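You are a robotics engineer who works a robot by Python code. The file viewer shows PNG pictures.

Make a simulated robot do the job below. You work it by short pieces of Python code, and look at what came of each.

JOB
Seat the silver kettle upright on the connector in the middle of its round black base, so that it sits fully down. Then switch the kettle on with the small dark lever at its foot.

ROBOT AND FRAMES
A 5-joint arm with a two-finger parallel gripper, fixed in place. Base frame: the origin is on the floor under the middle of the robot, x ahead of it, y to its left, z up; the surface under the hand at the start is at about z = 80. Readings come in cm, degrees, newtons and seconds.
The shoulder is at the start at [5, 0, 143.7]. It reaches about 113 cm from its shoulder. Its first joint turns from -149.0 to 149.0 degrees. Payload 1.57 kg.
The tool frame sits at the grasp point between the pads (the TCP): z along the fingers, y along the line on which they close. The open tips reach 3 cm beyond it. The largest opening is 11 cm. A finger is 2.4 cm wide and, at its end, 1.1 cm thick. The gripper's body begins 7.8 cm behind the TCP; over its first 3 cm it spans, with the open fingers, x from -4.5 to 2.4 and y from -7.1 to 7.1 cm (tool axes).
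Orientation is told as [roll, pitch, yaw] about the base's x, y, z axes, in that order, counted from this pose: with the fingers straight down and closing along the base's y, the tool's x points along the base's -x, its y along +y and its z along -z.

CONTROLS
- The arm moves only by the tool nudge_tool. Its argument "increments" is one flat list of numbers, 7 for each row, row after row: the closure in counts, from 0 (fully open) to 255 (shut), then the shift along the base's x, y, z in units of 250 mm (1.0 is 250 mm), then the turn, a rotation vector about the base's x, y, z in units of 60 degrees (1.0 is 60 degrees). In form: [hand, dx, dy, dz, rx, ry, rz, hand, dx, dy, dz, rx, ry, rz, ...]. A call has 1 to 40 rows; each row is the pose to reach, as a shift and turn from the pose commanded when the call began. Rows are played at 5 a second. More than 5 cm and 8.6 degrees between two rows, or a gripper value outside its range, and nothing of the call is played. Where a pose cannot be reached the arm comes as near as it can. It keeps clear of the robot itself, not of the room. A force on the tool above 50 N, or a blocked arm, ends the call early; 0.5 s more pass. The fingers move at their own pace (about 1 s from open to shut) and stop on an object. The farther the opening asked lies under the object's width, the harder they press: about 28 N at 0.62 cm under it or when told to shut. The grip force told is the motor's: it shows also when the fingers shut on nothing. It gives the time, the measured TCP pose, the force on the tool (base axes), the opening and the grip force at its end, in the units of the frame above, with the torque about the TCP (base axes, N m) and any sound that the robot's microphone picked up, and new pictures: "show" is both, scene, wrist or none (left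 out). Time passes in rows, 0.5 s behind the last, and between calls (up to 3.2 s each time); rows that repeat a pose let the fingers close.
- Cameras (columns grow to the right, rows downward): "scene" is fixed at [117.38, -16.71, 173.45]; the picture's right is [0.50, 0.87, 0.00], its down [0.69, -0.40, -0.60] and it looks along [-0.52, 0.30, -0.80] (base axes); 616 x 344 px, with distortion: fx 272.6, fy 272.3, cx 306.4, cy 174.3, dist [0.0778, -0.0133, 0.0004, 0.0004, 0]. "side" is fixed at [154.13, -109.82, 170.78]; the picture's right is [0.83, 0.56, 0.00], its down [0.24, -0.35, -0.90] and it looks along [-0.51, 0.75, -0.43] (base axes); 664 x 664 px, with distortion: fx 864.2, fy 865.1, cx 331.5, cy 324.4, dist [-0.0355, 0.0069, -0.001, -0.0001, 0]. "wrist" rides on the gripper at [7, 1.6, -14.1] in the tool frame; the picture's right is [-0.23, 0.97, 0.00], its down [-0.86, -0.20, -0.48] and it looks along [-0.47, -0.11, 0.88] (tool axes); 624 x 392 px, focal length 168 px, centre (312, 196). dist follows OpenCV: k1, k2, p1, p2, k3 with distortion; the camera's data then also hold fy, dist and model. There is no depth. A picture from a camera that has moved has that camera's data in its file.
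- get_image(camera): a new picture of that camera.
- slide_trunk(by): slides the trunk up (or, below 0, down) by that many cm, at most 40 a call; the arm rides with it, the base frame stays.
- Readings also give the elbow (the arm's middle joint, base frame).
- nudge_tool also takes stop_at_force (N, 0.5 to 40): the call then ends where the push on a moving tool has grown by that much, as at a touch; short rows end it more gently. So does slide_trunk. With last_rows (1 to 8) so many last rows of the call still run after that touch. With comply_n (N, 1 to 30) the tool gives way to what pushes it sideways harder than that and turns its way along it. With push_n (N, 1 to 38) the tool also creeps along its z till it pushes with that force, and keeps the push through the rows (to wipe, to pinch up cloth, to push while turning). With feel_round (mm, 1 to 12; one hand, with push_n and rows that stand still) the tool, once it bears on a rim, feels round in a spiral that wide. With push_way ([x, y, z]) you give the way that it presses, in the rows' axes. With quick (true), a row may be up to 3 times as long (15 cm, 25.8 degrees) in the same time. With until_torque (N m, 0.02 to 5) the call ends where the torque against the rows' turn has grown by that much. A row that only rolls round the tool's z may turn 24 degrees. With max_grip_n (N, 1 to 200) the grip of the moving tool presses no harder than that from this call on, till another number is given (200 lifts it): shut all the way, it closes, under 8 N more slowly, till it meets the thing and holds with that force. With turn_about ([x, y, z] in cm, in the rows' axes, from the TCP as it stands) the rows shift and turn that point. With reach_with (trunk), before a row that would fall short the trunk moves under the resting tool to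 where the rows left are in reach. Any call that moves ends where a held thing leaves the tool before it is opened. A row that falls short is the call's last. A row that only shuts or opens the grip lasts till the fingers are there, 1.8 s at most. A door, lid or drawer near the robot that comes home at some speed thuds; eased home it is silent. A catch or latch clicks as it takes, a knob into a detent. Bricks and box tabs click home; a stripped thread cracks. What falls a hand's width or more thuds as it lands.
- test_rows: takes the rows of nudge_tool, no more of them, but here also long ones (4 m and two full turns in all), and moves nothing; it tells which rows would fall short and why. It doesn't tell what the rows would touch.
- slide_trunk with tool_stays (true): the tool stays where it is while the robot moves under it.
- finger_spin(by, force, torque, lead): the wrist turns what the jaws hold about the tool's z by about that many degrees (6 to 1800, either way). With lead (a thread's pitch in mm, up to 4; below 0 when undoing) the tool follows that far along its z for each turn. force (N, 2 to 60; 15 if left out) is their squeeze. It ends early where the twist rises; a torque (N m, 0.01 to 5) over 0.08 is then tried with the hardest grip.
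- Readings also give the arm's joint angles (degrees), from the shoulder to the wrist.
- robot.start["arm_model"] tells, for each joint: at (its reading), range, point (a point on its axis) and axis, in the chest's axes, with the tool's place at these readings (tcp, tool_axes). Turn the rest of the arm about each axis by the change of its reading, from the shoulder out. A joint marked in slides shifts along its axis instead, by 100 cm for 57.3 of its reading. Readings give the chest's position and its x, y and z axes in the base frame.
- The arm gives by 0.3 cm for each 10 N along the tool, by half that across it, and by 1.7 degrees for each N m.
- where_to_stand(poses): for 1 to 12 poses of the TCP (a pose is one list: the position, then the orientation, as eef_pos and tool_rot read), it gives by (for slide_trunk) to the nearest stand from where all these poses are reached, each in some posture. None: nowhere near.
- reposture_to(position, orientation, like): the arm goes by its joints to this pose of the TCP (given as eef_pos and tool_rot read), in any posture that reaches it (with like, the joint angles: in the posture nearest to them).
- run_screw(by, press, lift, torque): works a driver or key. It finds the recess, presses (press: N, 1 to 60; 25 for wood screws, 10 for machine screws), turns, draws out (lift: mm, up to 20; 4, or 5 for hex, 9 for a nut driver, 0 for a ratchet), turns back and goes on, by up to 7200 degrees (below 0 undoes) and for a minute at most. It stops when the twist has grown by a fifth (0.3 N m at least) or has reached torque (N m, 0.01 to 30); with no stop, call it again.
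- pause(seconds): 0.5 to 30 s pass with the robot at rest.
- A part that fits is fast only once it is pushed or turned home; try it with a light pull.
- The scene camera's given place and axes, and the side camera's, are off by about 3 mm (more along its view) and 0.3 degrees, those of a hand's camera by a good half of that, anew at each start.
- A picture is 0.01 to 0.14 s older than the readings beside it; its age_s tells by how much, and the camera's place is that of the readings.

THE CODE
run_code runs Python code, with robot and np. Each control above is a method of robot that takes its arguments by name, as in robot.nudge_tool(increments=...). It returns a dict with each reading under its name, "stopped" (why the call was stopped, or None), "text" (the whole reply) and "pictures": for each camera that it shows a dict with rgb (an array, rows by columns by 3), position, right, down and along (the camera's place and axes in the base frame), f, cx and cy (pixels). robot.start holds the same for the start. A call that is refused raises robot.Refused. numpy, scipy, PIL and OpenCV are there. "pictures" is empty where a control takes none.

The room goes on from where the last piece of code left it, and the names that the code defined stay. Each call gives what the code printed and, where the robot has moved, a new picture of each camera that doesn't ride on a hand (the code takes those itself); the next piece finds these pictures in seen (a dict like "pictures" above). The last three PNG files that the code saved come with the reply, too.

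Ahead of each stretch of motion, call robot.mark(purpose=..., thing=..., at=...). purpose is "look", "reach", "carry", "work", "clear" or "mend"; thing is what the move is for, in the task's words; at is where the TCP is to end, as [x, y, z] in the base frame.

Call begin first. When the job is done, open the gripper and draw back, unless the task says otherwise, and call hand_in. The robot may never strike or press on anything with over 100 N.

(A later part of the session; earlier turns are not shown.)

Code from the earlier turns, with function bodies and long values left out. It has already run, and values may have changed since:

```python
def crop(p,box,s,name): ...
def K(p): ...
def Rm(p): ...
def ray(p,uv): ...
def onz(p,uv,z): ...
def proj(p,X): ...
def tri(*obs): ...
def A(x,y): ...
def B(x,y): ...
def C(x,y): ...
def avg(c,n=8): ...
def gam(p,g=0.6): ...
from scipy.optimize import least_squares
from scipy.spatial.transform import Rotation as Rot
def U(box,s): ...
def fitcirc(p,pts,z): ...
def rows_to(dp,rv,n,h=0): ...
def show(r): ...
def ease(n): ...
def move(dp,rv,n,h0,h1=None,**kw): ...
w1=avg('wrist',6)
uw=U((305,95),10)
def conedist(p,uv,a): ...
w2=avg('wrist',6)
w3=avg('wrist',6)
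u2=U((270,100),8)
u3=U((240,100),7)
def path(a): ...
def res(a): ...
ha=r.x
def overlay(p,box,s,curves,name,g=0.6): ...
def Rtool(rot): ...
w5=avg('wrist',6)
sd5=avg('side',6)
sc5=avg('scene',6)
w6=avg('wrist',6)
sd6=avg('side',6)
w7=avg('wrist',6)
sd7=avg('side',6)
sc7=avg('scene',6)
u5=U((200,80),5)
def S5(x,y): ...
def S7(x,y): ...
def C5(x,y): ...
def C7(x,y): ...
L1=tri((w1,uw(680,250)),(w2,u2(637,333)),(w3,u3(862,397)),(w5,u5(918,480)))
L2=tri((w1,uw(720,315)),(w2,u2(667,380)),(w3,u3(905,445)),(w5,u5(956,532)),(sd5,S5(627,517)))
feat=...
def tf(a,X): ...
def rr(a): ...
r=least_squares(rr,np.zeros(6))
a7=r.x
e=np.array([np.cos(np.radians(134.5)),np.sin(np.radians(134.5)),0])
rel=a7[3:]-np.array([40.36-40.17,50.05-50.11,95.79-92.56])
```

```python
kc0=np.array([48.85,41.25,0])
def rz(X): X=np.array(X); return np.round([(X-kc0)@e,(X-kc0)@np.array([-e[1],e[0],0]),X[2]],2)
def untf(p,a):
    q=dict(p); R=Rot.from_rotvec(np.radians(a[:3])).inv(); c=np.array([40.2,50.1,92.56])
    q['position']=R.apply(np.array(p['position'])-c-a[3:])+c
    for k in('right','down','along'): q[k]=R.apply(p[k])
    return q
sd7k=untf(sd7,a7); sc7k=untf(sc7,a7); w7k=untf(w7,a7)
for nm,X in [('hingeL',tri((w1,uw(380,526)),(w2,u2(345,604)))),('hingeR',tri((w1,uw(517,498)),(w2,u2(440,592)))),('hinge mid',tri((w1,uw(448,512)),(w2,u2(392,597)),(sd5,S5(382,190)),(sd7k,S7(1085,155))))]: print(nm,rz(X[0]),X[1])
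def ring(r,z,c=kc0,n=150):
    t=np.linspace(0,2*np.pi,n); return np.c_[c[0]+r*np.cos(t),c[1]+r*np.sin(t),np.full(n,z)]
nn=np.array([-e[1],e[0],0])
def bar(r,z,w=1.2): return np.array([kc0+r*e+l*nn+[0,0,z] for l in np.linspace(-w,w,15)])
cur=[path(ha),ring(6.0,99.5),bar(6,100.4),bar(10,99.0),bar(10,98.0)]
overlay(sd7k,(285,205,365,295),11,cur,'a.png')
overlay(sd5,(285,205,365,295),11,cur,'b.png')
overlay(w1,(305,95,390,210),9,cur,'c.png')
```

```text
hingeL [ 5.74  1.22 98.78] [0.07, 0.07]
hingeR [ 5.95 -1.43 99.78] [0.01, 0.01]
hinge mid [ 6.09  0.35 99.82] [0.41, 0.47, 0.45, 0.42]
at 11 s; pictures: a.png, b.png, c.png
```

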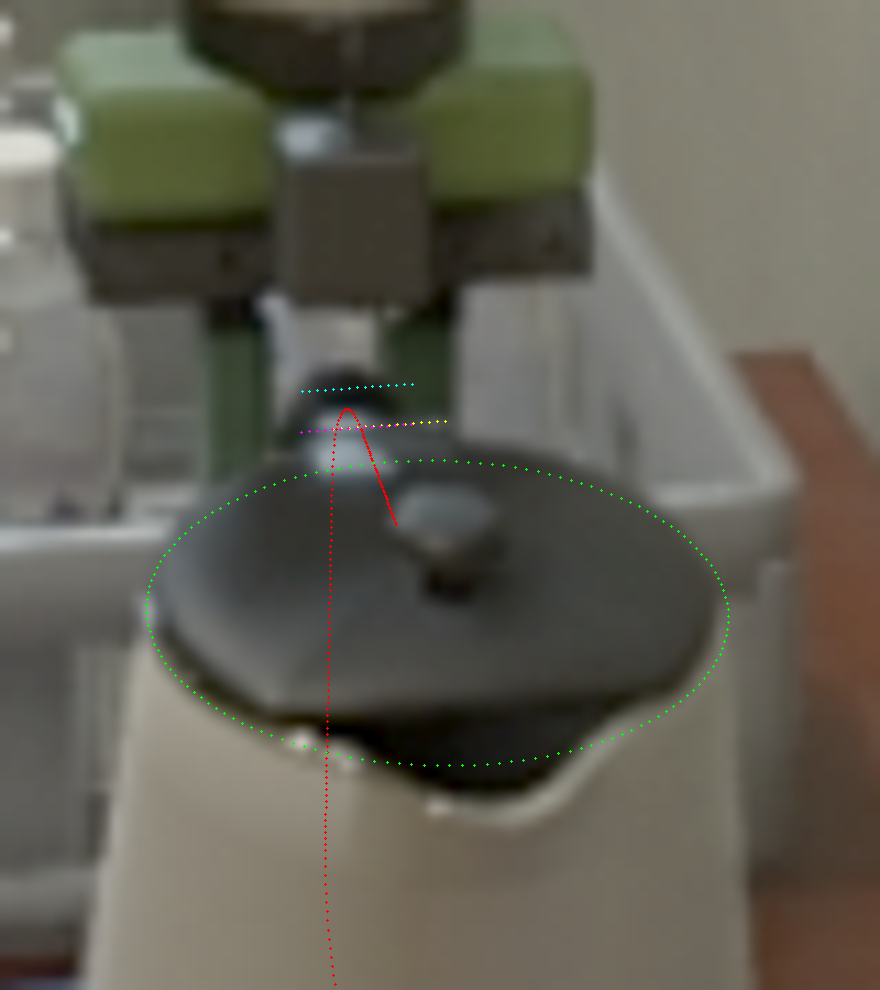

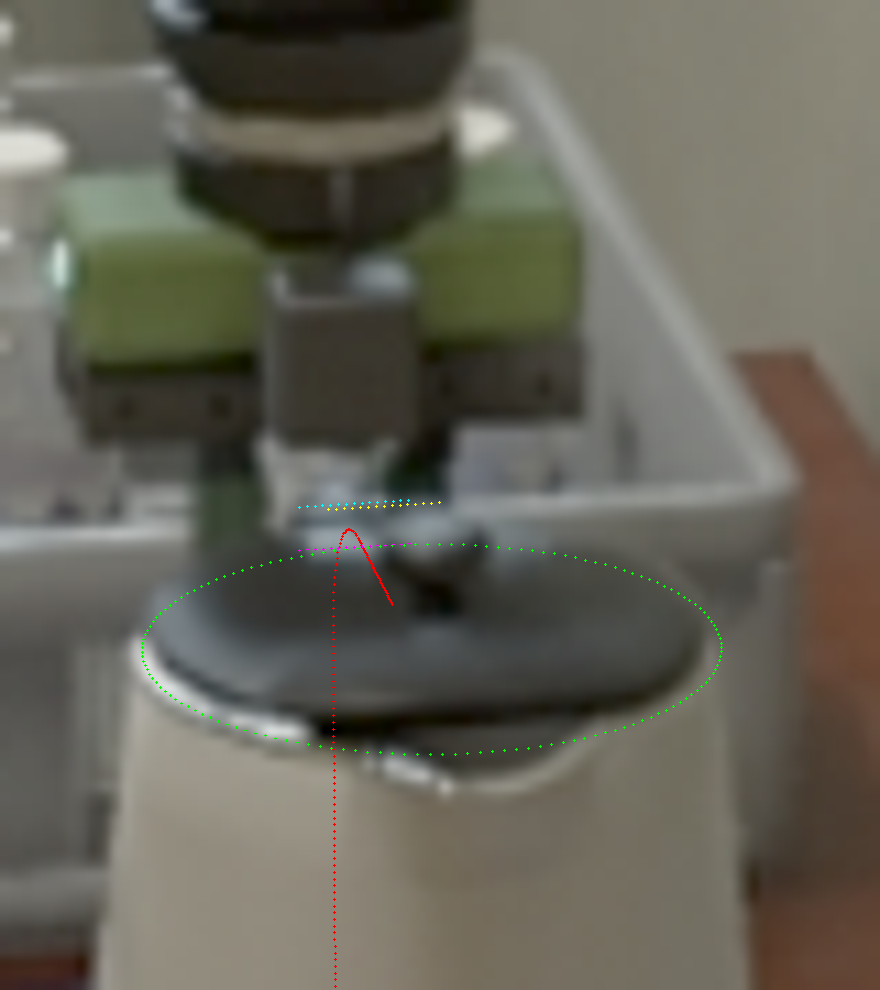

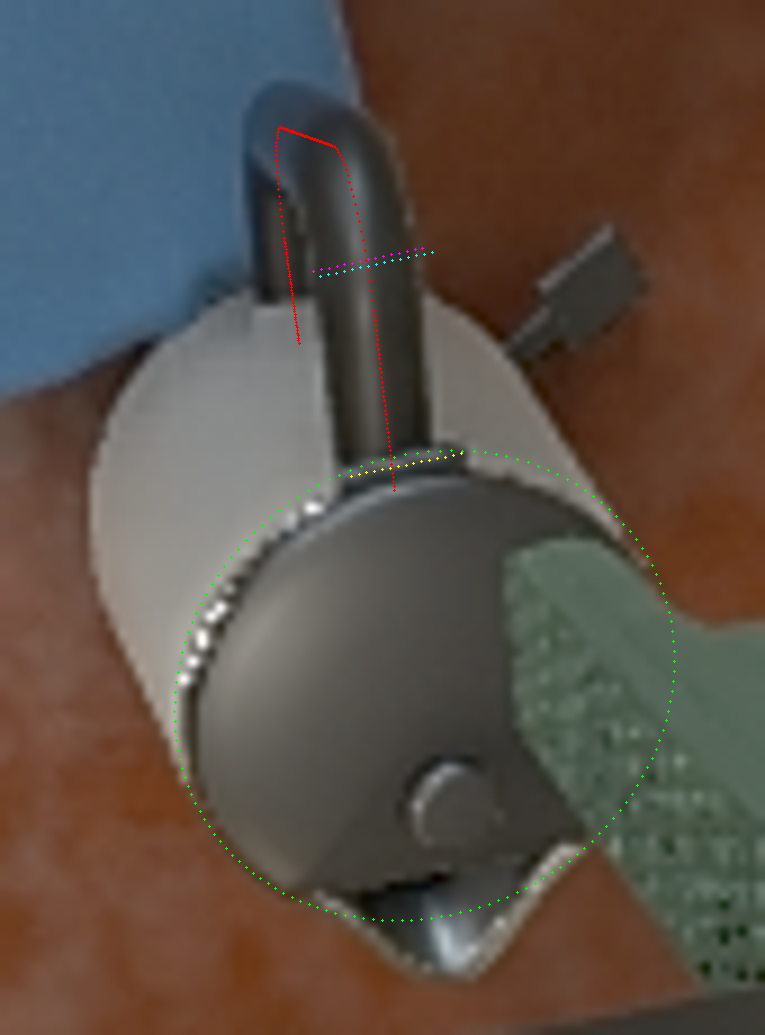

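```python
robot.mark(purpose="mend",thing="silver kettle",at=[40.3,50.05,92.4])
r=robot.slide_trunk(by=-3.3,stop_at_force=25); show(r)
w8=avg('wrist',6); sd8=avg('side',6); sc8=avg('scene',6)
crop(gam(w8),(200,80,440,260),5,'a.png')
crop(np.hstack([gam(sd5)[215:365,240:380],gam(sd8)[215:365,240:380]]),(0,0,280,150),5,'b.png')
```

```text
{'stopped': None, 't': 14.0, 'eef_pos': [40.08, 50.25, 92.49], 'tool_rot': [-0.1, -0.8, -45.4], 'force': [-5.2, 4.4, 0.2], 'moment': [-0.34, -0.3, -0.02], 'opening': 2.38, 'grip_force': 28.0, 'joint angles': [-55.2, 0.0, 0.0, 5.4, -0.7, -90.3, 100.7], 'trunk travel left (down, up)': [-65.6, 31.4], 'chest position': [-0.14, 0.02, 116.3]}
at 14 s; pictures: scene, side, a.png, b.png
```

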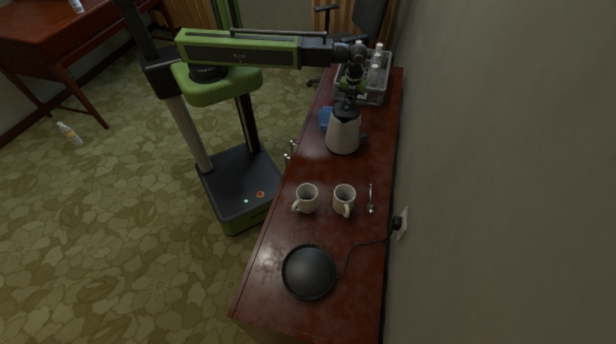

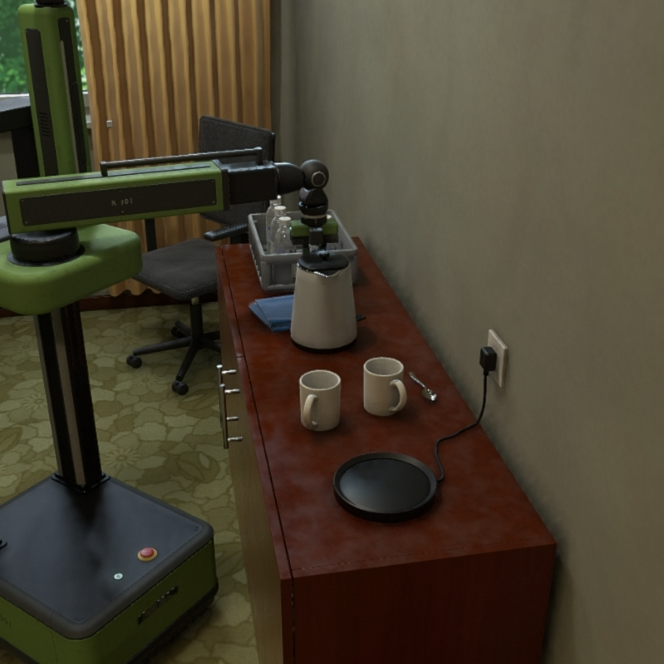

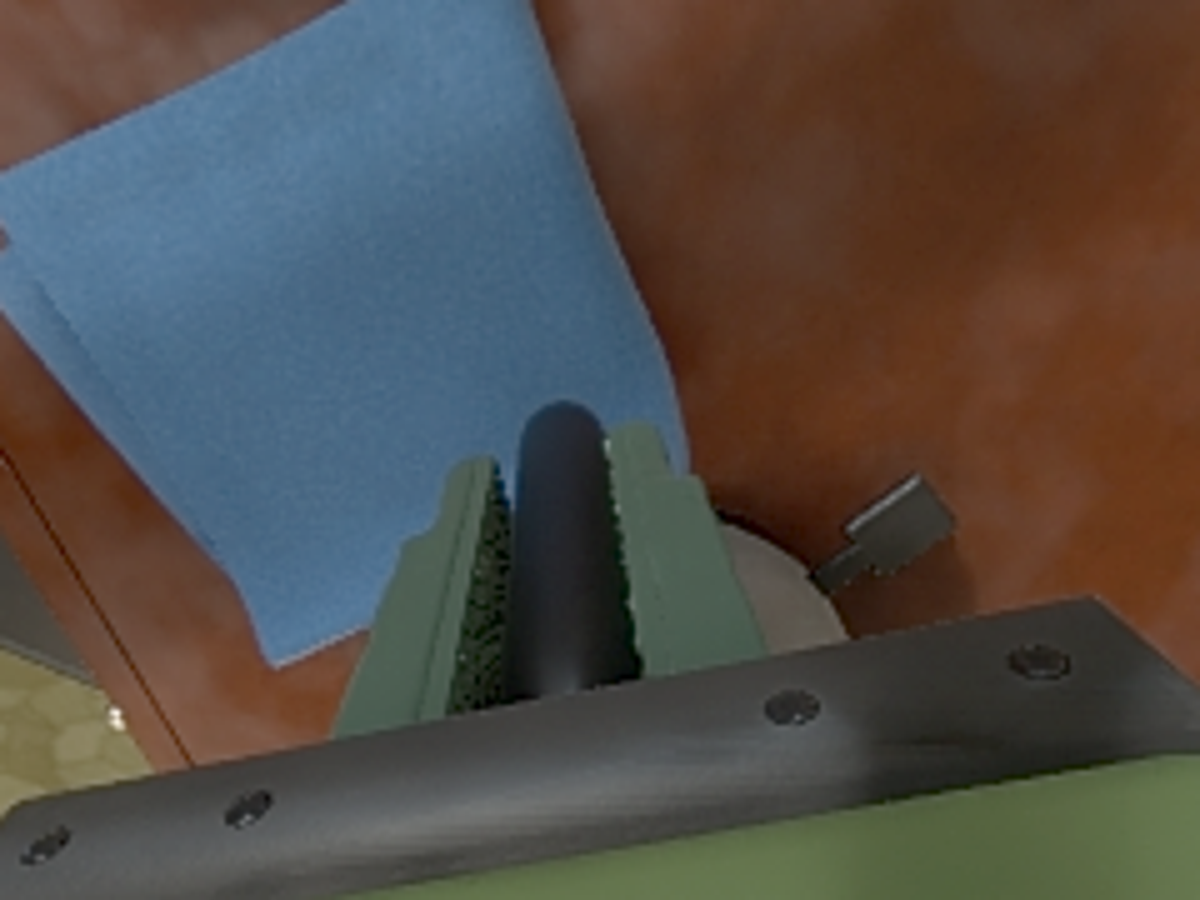

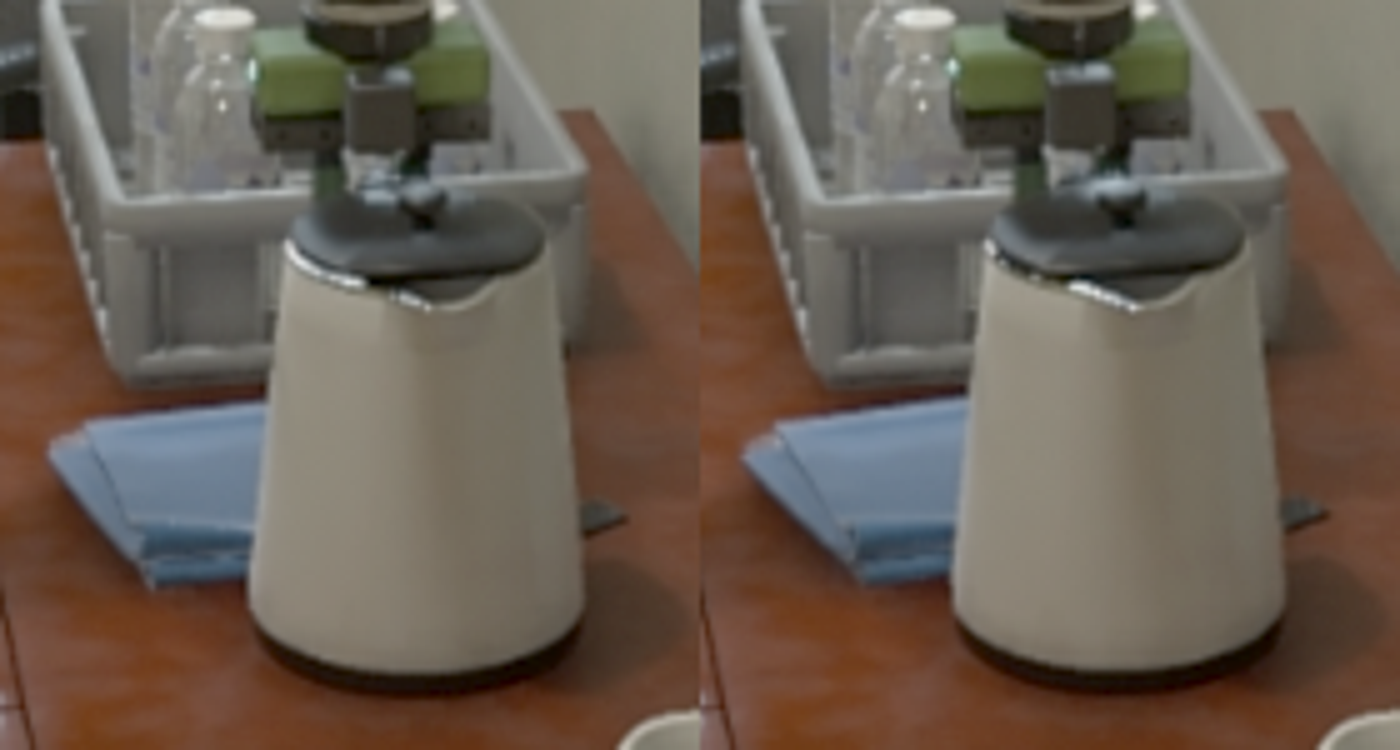

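```python
LT=23.8
cmd={'xy':np.array([40.3,50.05]),'R':Rot.from_euler('z',-45.7,degrees=True)}
def zoff(R): return LT*R.apply([0,0,-1.])[2]
def mkrows(seq):
    out=[]
    for h,xy,R in seq:
        out+=[round(h),*((np.array(xy)-cmd['xy'])/25),(zoff(R)-zoff(cmd['R']))/25,*((R*cmd['R'].inv()).as_rotvec(degrees=True)/60)]
    return [float(x) for x in out]
def seg(a,b,n):
    (h0,p0,Ra),(h1,p1,Rb)=a,b; rv=(Rb*Ra.inv()).as_rotvec()
    return [(h0+(h1-h0)*s,np.array(p0)+(np.array(p1)-np.array(p0))*s,Rot.from_rotvec(rv*s)*Ra) for s in ease(n)]
def play(seq,**kw):
    rows=mkrows(seq); t=robot.test_rows(increments=rows)['text']
    if 'every row' not in t: print('TEST:',t); return None
    r=robot.nudge_tool(increments=rows,**kw); show(r)
    cmd['xy']=np.array(seq[-1][1]); cmd['R']=seq[-1][2]; return r
def ori(hd,al):  # hd: direction of tool x (deg), al: tips lean away from that direction
    return Rot.from_euler('z',hd-180,degrees=True)*Rot.from_euler('y',-al,degrees=True)
print(ori(134.3,8).apply([0,0,-1]))
tgt=cmd['xy']-3.55*e[:2]
robot.mark(purpose="mend",thing="silver kettle's handle",at=[float(tgt[0]),float(tgt[1]),92.7])
a=(176,cmd['xy'],cmd['R'])
r=play([a]+seg(a,(176,tgt,ori(134.3,8)),7))
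w9=avg('wrist',6); sd9=avg('side',6)
crop(gam(w9),(200,80,440,260),5,'a.png')
crop(np.hstack([gam(sd8)[215:365,240:380],gam(sd9)[215:365,240:380]]),(0,0,280,150),5,'b.png')
```

```text
[ 0.09720062 -0.09960518 -0.99026807]
{'stopped': None, 't': 15.7, 'eef_pos': [40.23, 50.13, 92.83], 'tool_rot': [-0.1, -0.3, -45.6], 'force': [-0.5, 0.1, -0.8], 'moment': [-0.02, -0.01, -0.01], 'opening': 3.35, 'grip_force': 0.1, 'joint angles': [-54.9, 0.0, 0.0, 5.3, -0.2, -90.2, 100.5], 'out of reach, approached as far as the arm can': "row 2 (row 2: the arm can't take that pose from this posture; short by 0.6 cm and 0.0 degrees)", "joints allow a turn about the tool's z of": [70.0, -270.0], 'trunk travel left (down, up)': [-66.2, 30.8], 'chest position': [-0.02, 0.0, 116.75]}
at 16 s; pictures: scene, side, a.png, b.png
```

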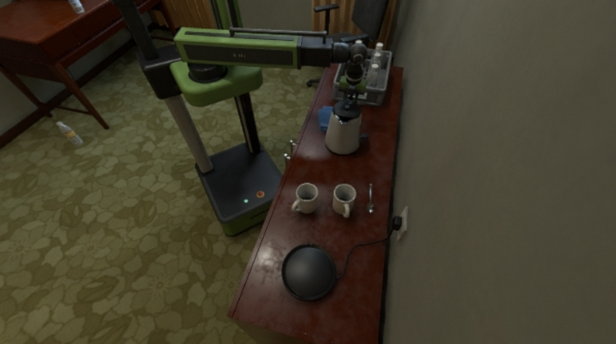

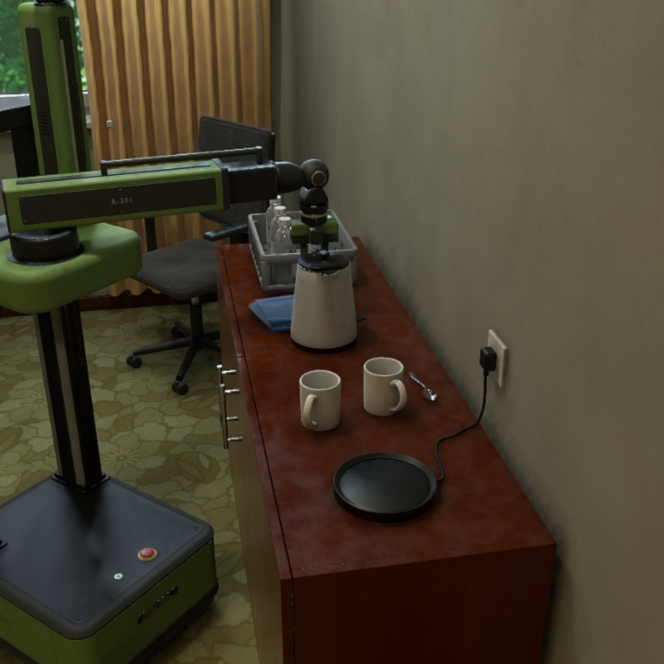

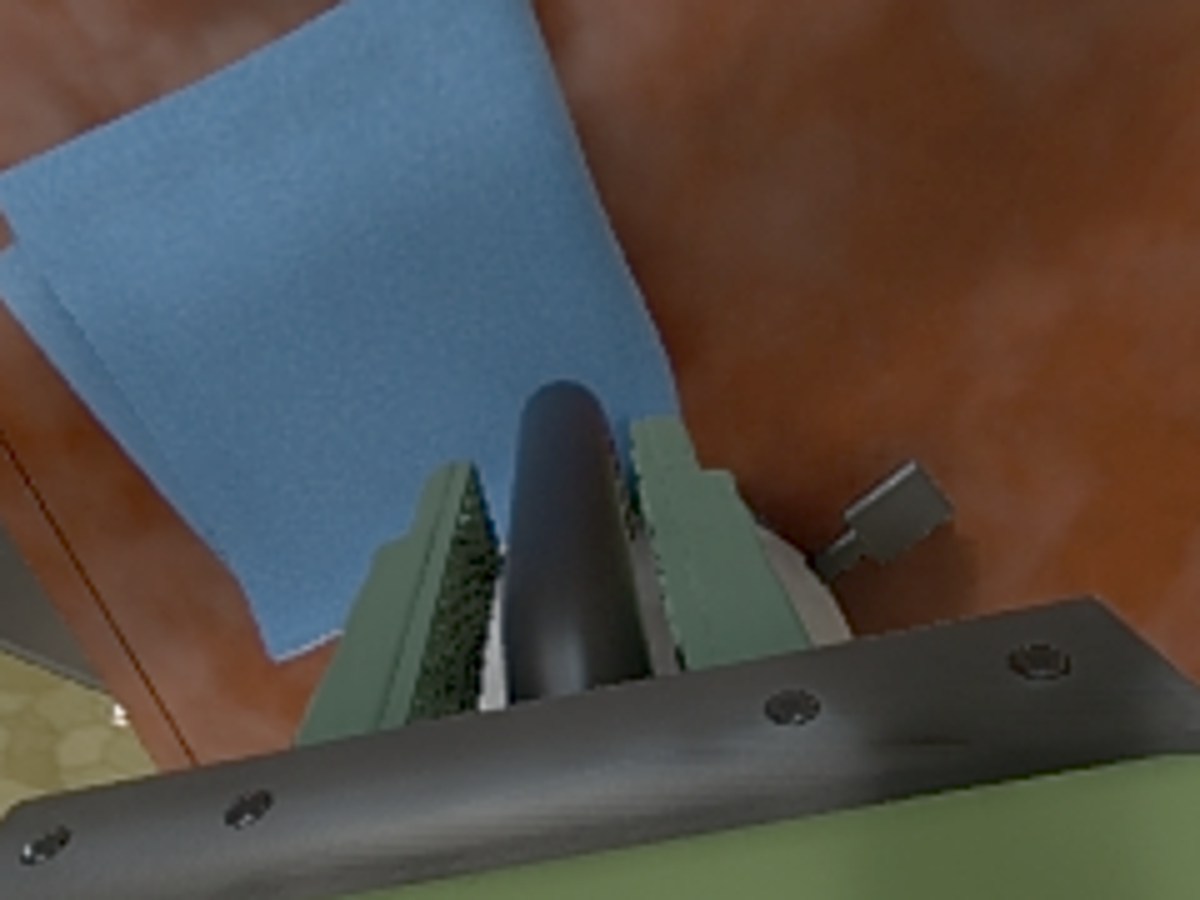

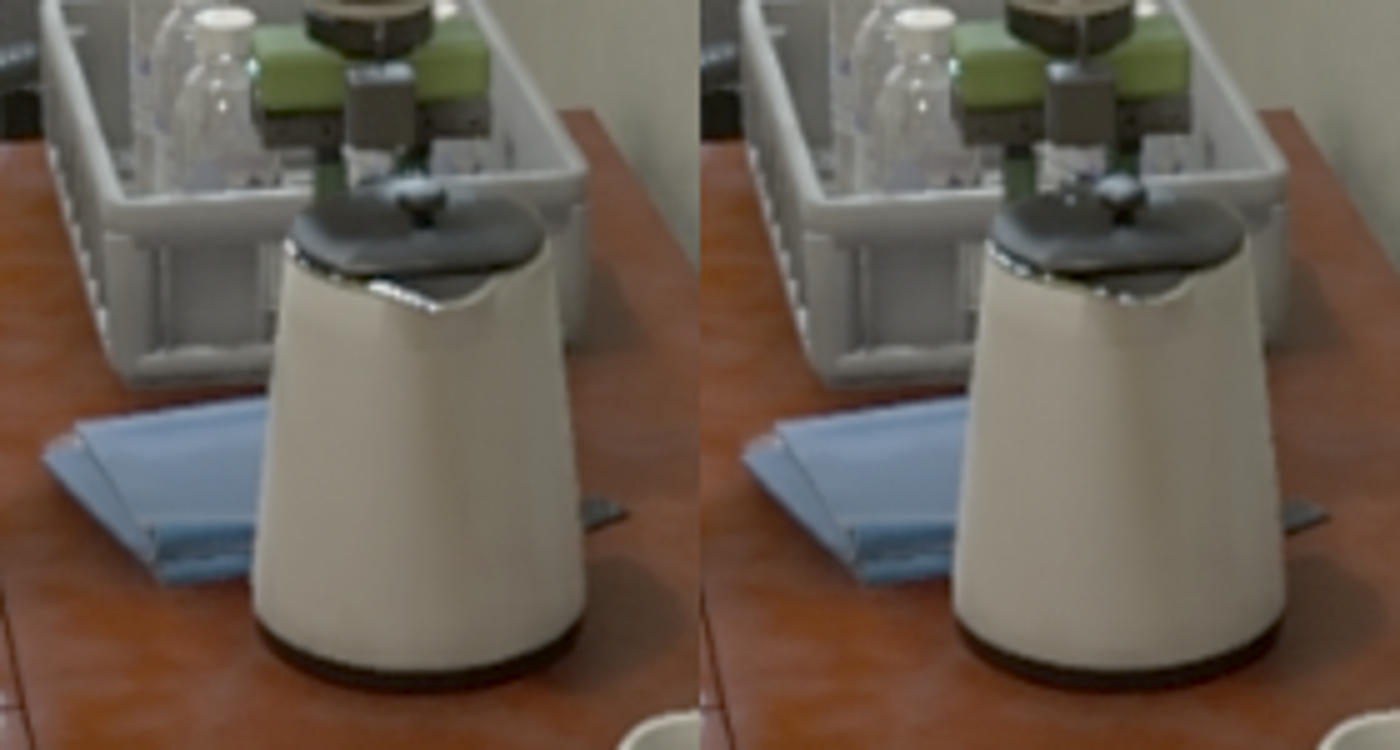

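```python
import re
def dz_err():
    v=[]
    for d in (3,-3):
        t=robot.test_rows(increments=[176,0,0,d/25,0,0,0])['text']; m=re.search(r'short by ([\d.]+) cm and ([\d.]+)',t); v.append(float(m.group(1)) if m else None)
    return v
print(dz_err())
for d in (0,0.2,-0.2,0.4,-0.4,0.6,-0.6): print(d,robot.test_rows(increments=[176,0,0,d/25,0,0,0])['text'][:140])
print(onz(w5,u5(918,480),82.7),onz(w9,u5(914,461),82.7))
print(onz(w5,u5(956,532),82.7),onz(w9,u5(954,512),82.7))
print(onz(w5,u5(561,406),85),onz(w9,u5(562,379),85))
print(onz(w5,u5(572,685),95),onz(w9,u5(578,685),95))
print(onz(sd5,S5(420,692),80),onz(sd9,S7(1120,690),80))
```

```text
[3.0, 3.0]
0 every row is in reach
0.2 every row is in reach
-0.2 every row is in reach
0.4 would fall short: row 1 (row 1: the arm can't take that pose from this posture; short by 0.4 cm and 0.0 degrees; no clear posture reaches th
-0.4 would fall short: row 1 (row 1: the arm can't take that pose from this posture; short by 0.4 cm and 0.0 degrees; no clear posture reaches th
0.6 would fall short: row 1 (row 1: the arm can't take that pose from this posture; short by 0.6 cm and 0.0 degrees; no clear posture reaches th
-0.6 would fall short: row 1 (row 1: the arm can't take that pose from this posture; short by 0.6 cm and 0.0 degrees; no clear posture reaches th
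[50.79102723 53.62779503 82.7       ] [50.52953996 54.13587715 82.7       ]
[53.04278171 52.9359357  82.7       ] [52.79451332 53.50962795 82.7       ]
[39.86341274 50.50654292 85.        ] [39.65205497 51.2506861  85.        ]
[41.01595209 49.00372064 95.        ] [41.27572613 49.10224511 95.        ]
[52.59638912 35.64890322 80.        ] [52.48095045 35.81500982 80.        ]
at 16 s; pictures: scene, side
```

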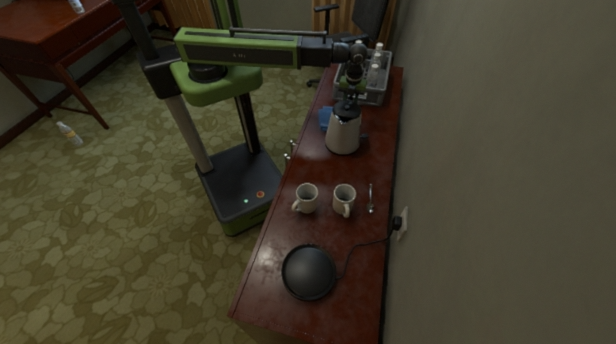

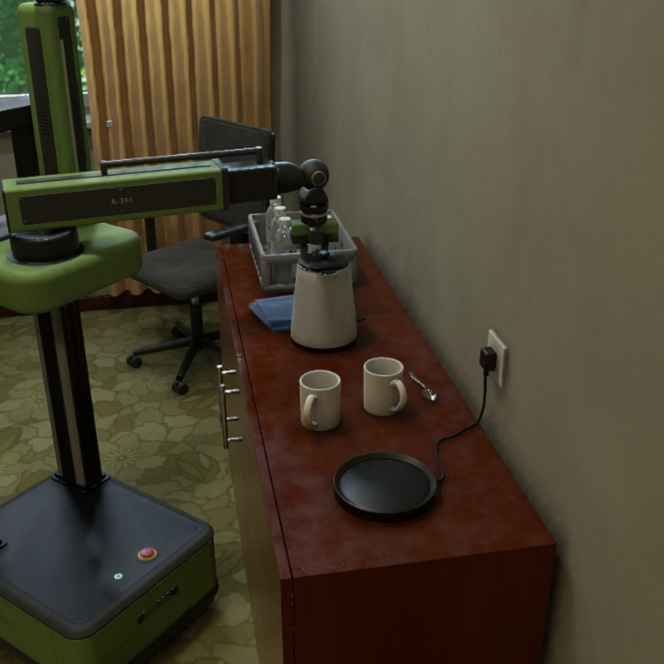

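```python
cmd={'xy':np.array([40.35,50.0]),'R':ori(134.3,0.2)}
tgt=np.array([42.66,47.84])
robot.mark(purpose="mend",thing="silver kettle's handle",at=[42.66,47.84,92.3])
r=robot.slide_trunk(by=-0.7); show(r)
r=play(seg((176,cmd['xy'],cmd['R']),(176,tgt,ori(133.7,8)),7))
w9=avg('wrist',6); sd9=avg('side',6)
crop(gam(w9),(200,60,440,260),5,'a.png')
crop(np.hstack([gam(sd8)[215:365,240:380],gam(sd9)[215:365,240:380]]),(0,0,280,150),5,'b.png')
```

```text
{'stopped': None, 't': 16.6, 'eef_pos': [40.31, 50.02, 92.14], 'tool_rot': [-0.1, -0.2, -45.6], 'force': [-0.1, -0.6, 0.7], 'moment': [0.03, 0.02, 0.01], 'opening': 3.35, 'grip_force': 0.0, 'joint angles': [-54.9, 0.0, 0.0, 5.3, -0.2, -90.2, 100.5], 'trunk travel left (down, up)': [-65.5, 31.5], 'chest position': [0.07, -0.05, 115.98]}
{'stopped': None, 't': 18.2, 'eef_pos': [42.59, 47.98, 92.3], 'tool_rot': [-0.1, -7.8, -46.2], 'force': [-0.3, 0.5, 0.3], 'moment': [0.01, -0.02, 0.0], 'opening': 3.35, 'grip_force': 0.0, 'joint angles': [-54.9, 0.0, 0.0, 5.4, -7.6, -91.6, 101.0], "joints allow a turn about the tool's z of": [70.0, -270.0], 'trunk travel left (down, up)': [-65.5, 31.5], 'chest position': [0.08, -0.04, 115.94]}
at 18 s; pictures: scene, side, a.png, b.png
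```

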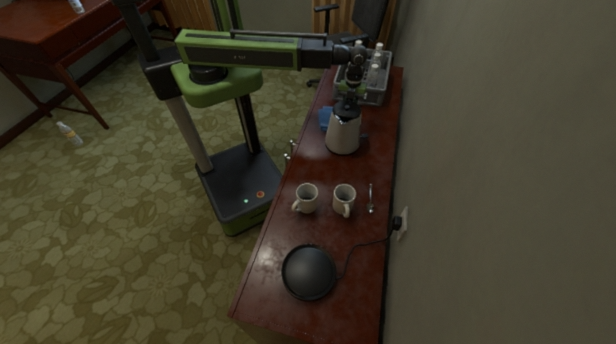

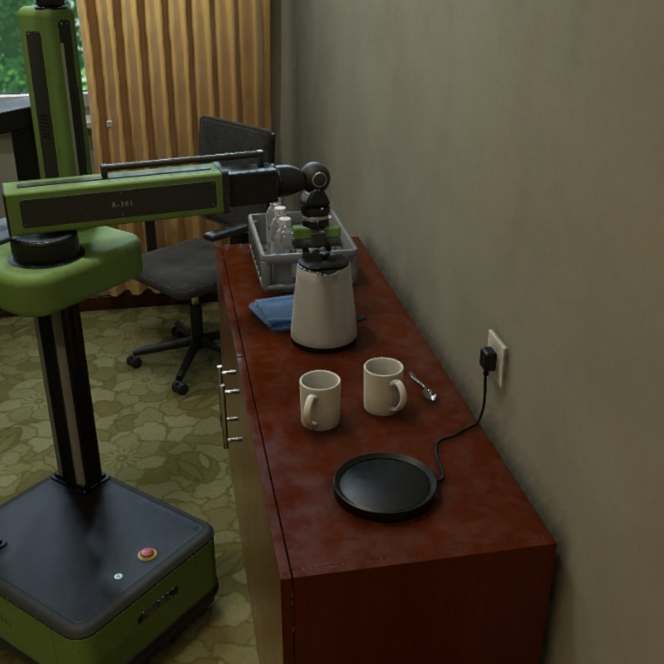

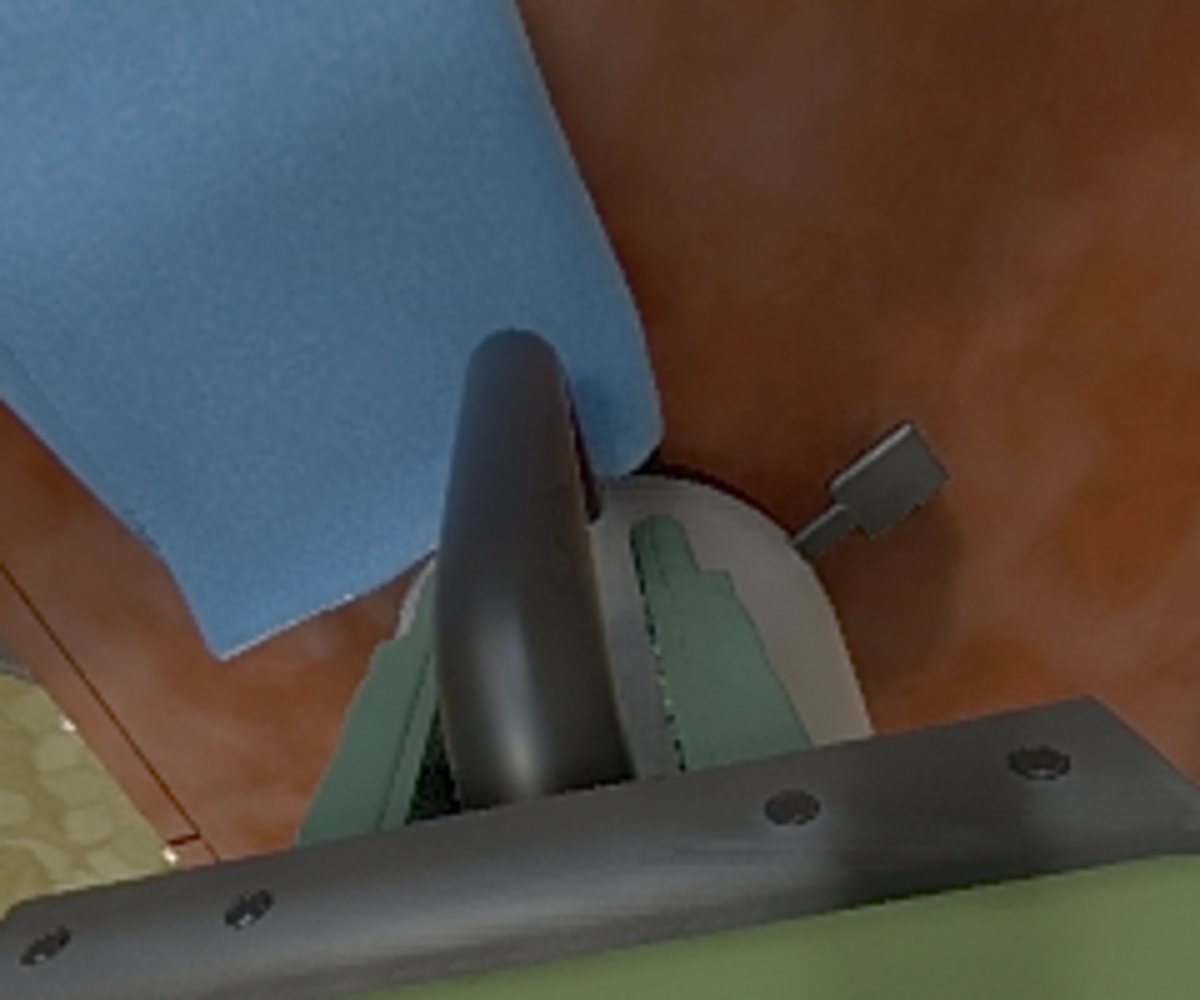

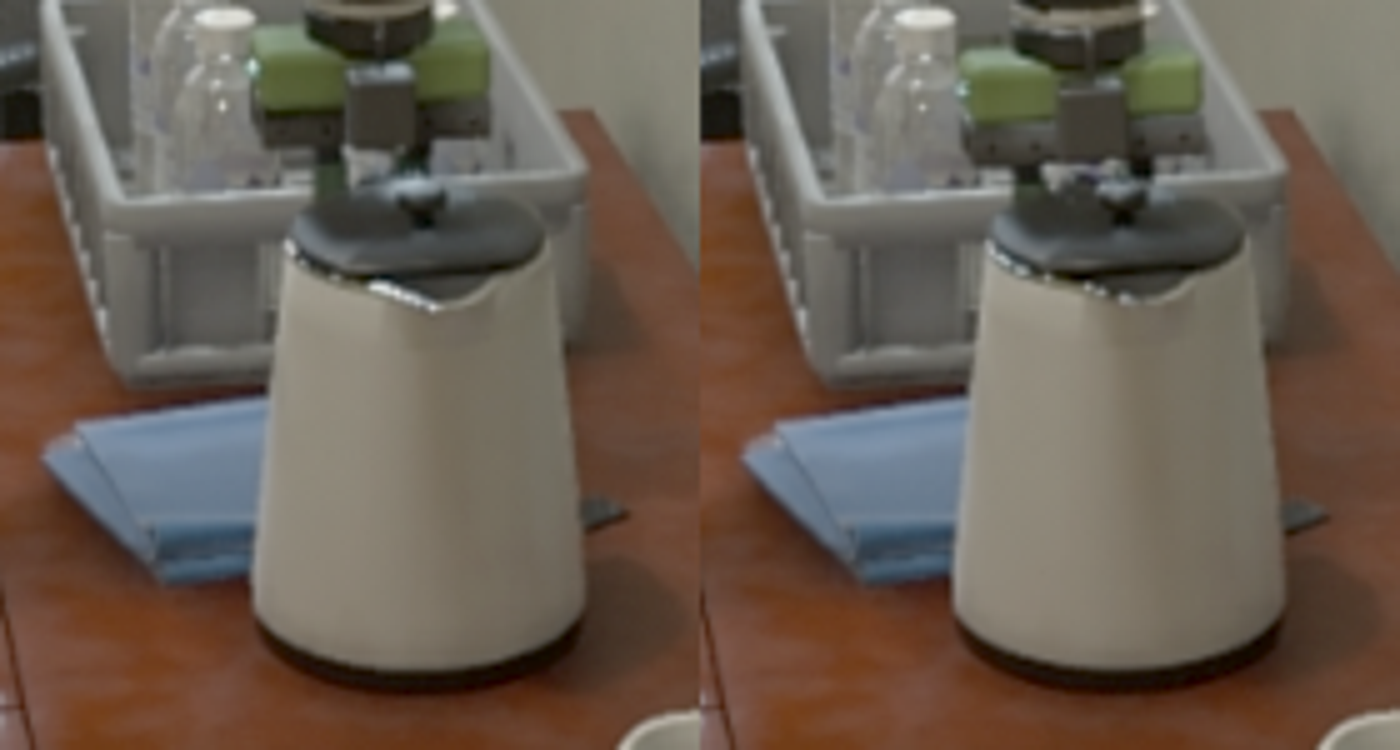

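```python
e2=np.array([np.cos(np.radians(133.7)),np.sin(np.radians(133.7))])
rows=[]
for i in range(1,9): rows+=[176,*(-e2*0.12*i/25),0,0,0,0]
r=robot.nudge_tool(increments=[float(x) for x in rows],stop_at_force=2.5); show(r)
if r['stopped']:
    r=robot.nudge_tool(increments=[255,0,0,0,0,0,0]); show(r)
g0=r
w10=avg('wrist',6); sd10=avg('side',6); sc10=avg('scene',6)
crop(gam(w10),(200,60,440,260),5,'a.png')
crop(np.hstack([gam(sd9)[215:365,240:380],gam(sd10)[215:365,240:380]]),(0,0,280,150),5,'b.png')
```

```text
{'stopped': "stopped in row 8: the force on the tool changed by as much as was asked; the commanded pose now lies on the row's line, as far along as the tool got", 't': 20.6, 'eef_pos': [43.25, 47.32, 92.29], 'tool_rot': [-0.1, -7.8, -46.1], 'force': [0.0, -0.3, 0.2], 'moment': [-0.02, 0.0, 0.03], 'opening': 3.35, 'grip_force': 0.0, 'joint angles': [-54.1, 0.0, 0.0, 5.4, -7.7, -91.5, 100.1], "joints allow a turn about the tool's z of": [70.0, -270.0], 'trunk travel left (down, up)': [-65.5, 31.5], 'chest position': [0.07, -0.04, 115.94], 'stopped in row 8': "the force on the tool changed by as much as was asked; the commanded pose now lies on the row's line, as far along as the tool got"}
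{'stopped': None, 't': 21.1, 'eef_pos': [43.11, 47.57, 92.28], 'tool_rot': [0.0, -7.8, -46.1], 'force': [-2.2, 3.3, -0.7], 'mean force': [-0.91, 1.7, 0.13], 'moment': [0.09, 0.09, 0.11], 'opening': 2.39, 'grip_force': 27.9, 'joint angles': [-54.2, 0.0, 0.0, 5.4, -7.6, -91.4, 100.1], "joints allow a turn about the tool's z of": [70.0, -270.0], 'trunk travel left (down, up)': [-65.5, 31.5], 'chest position': [0.06, -0.02, 115.94]}
at 21 s; pictures: scene, side, a.png, b.png
```

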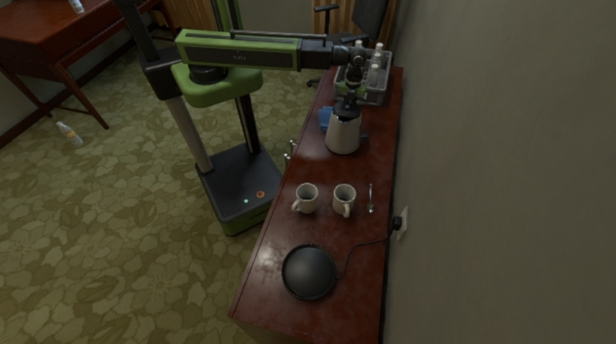

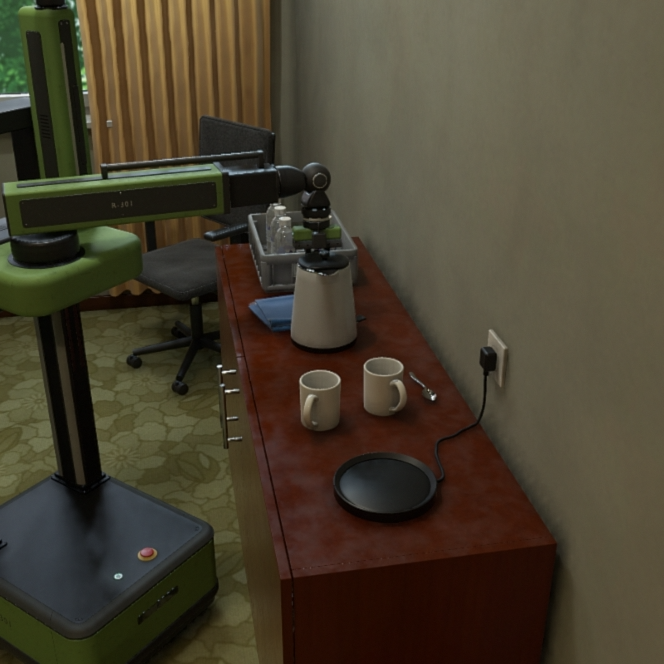

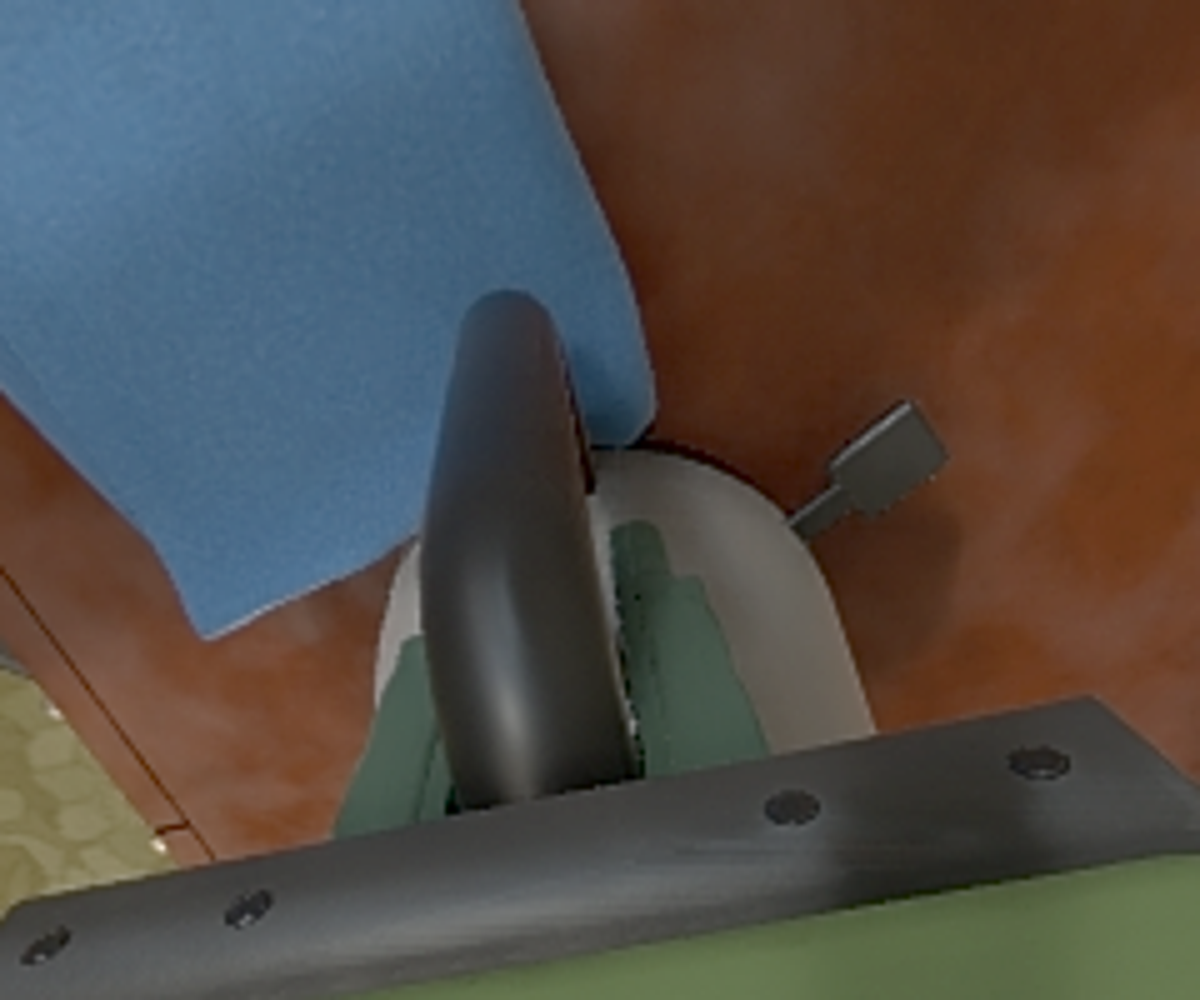

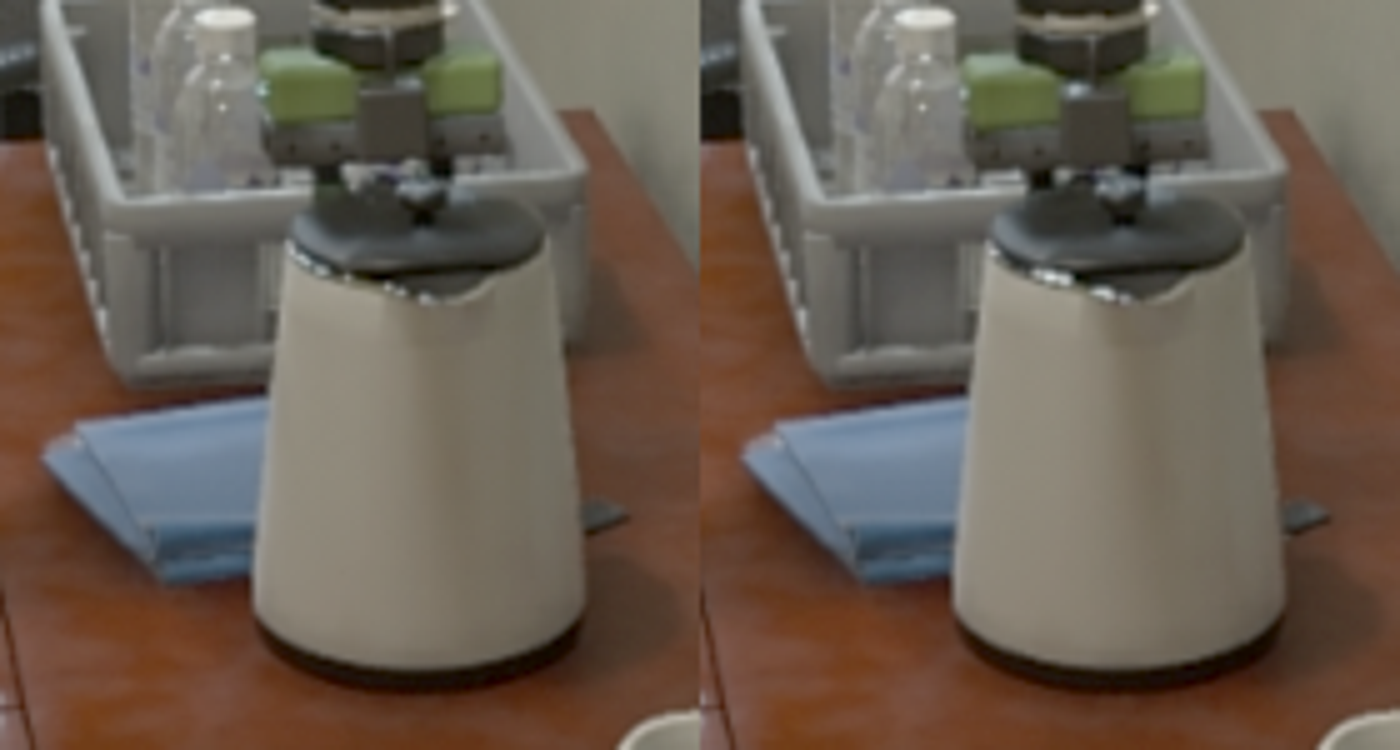

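```python
robot.mark(purpose="carry",thing="silver kettle",at=[83.5,-1.3,93.5])
r=robot.slide_trunk(by=3,stop_at_force=35); show(r)
g1=r
w11=avg('wrist',6); sd11=avg('side',6); sc11=avg('scene',6)
crop(gam(w11),(200,60,440,260),5,'a.png')
crop(np.hstack([gam(sd10)[215:365,240:380],gam(sd11)[215:365,240:380]]),(0,0,280,150),5,'b.png')
crop(np.hstack([gam(sc10)[75:165,310:380],gam(sc11)[75:165,310:380]]),(0,0,140,90),10,'c.png')
```

```text
{'stopped': None, 't': 23.6, 'eef_pos': [43.14, 47.32, 95.66], 'tool_rot': [0.1, -7.7, -46.2], 'force': [0.2, -0.5, -14.0], 'moment': [0.66, 0.64, 0.02], 'opening': 2.38, 'grip_force': 28.0, 'joint angles': [-54.2, 0.0, 0.0, 5.3, -7.7, -91.4, 100.3], 'trunk travel left (down, up)': [-68.5, 28.5], 'chest position': [-0.03, 0.12, 119.31]}
at 24 s; pictures: scene, side, a.png, b.png, c.png
```

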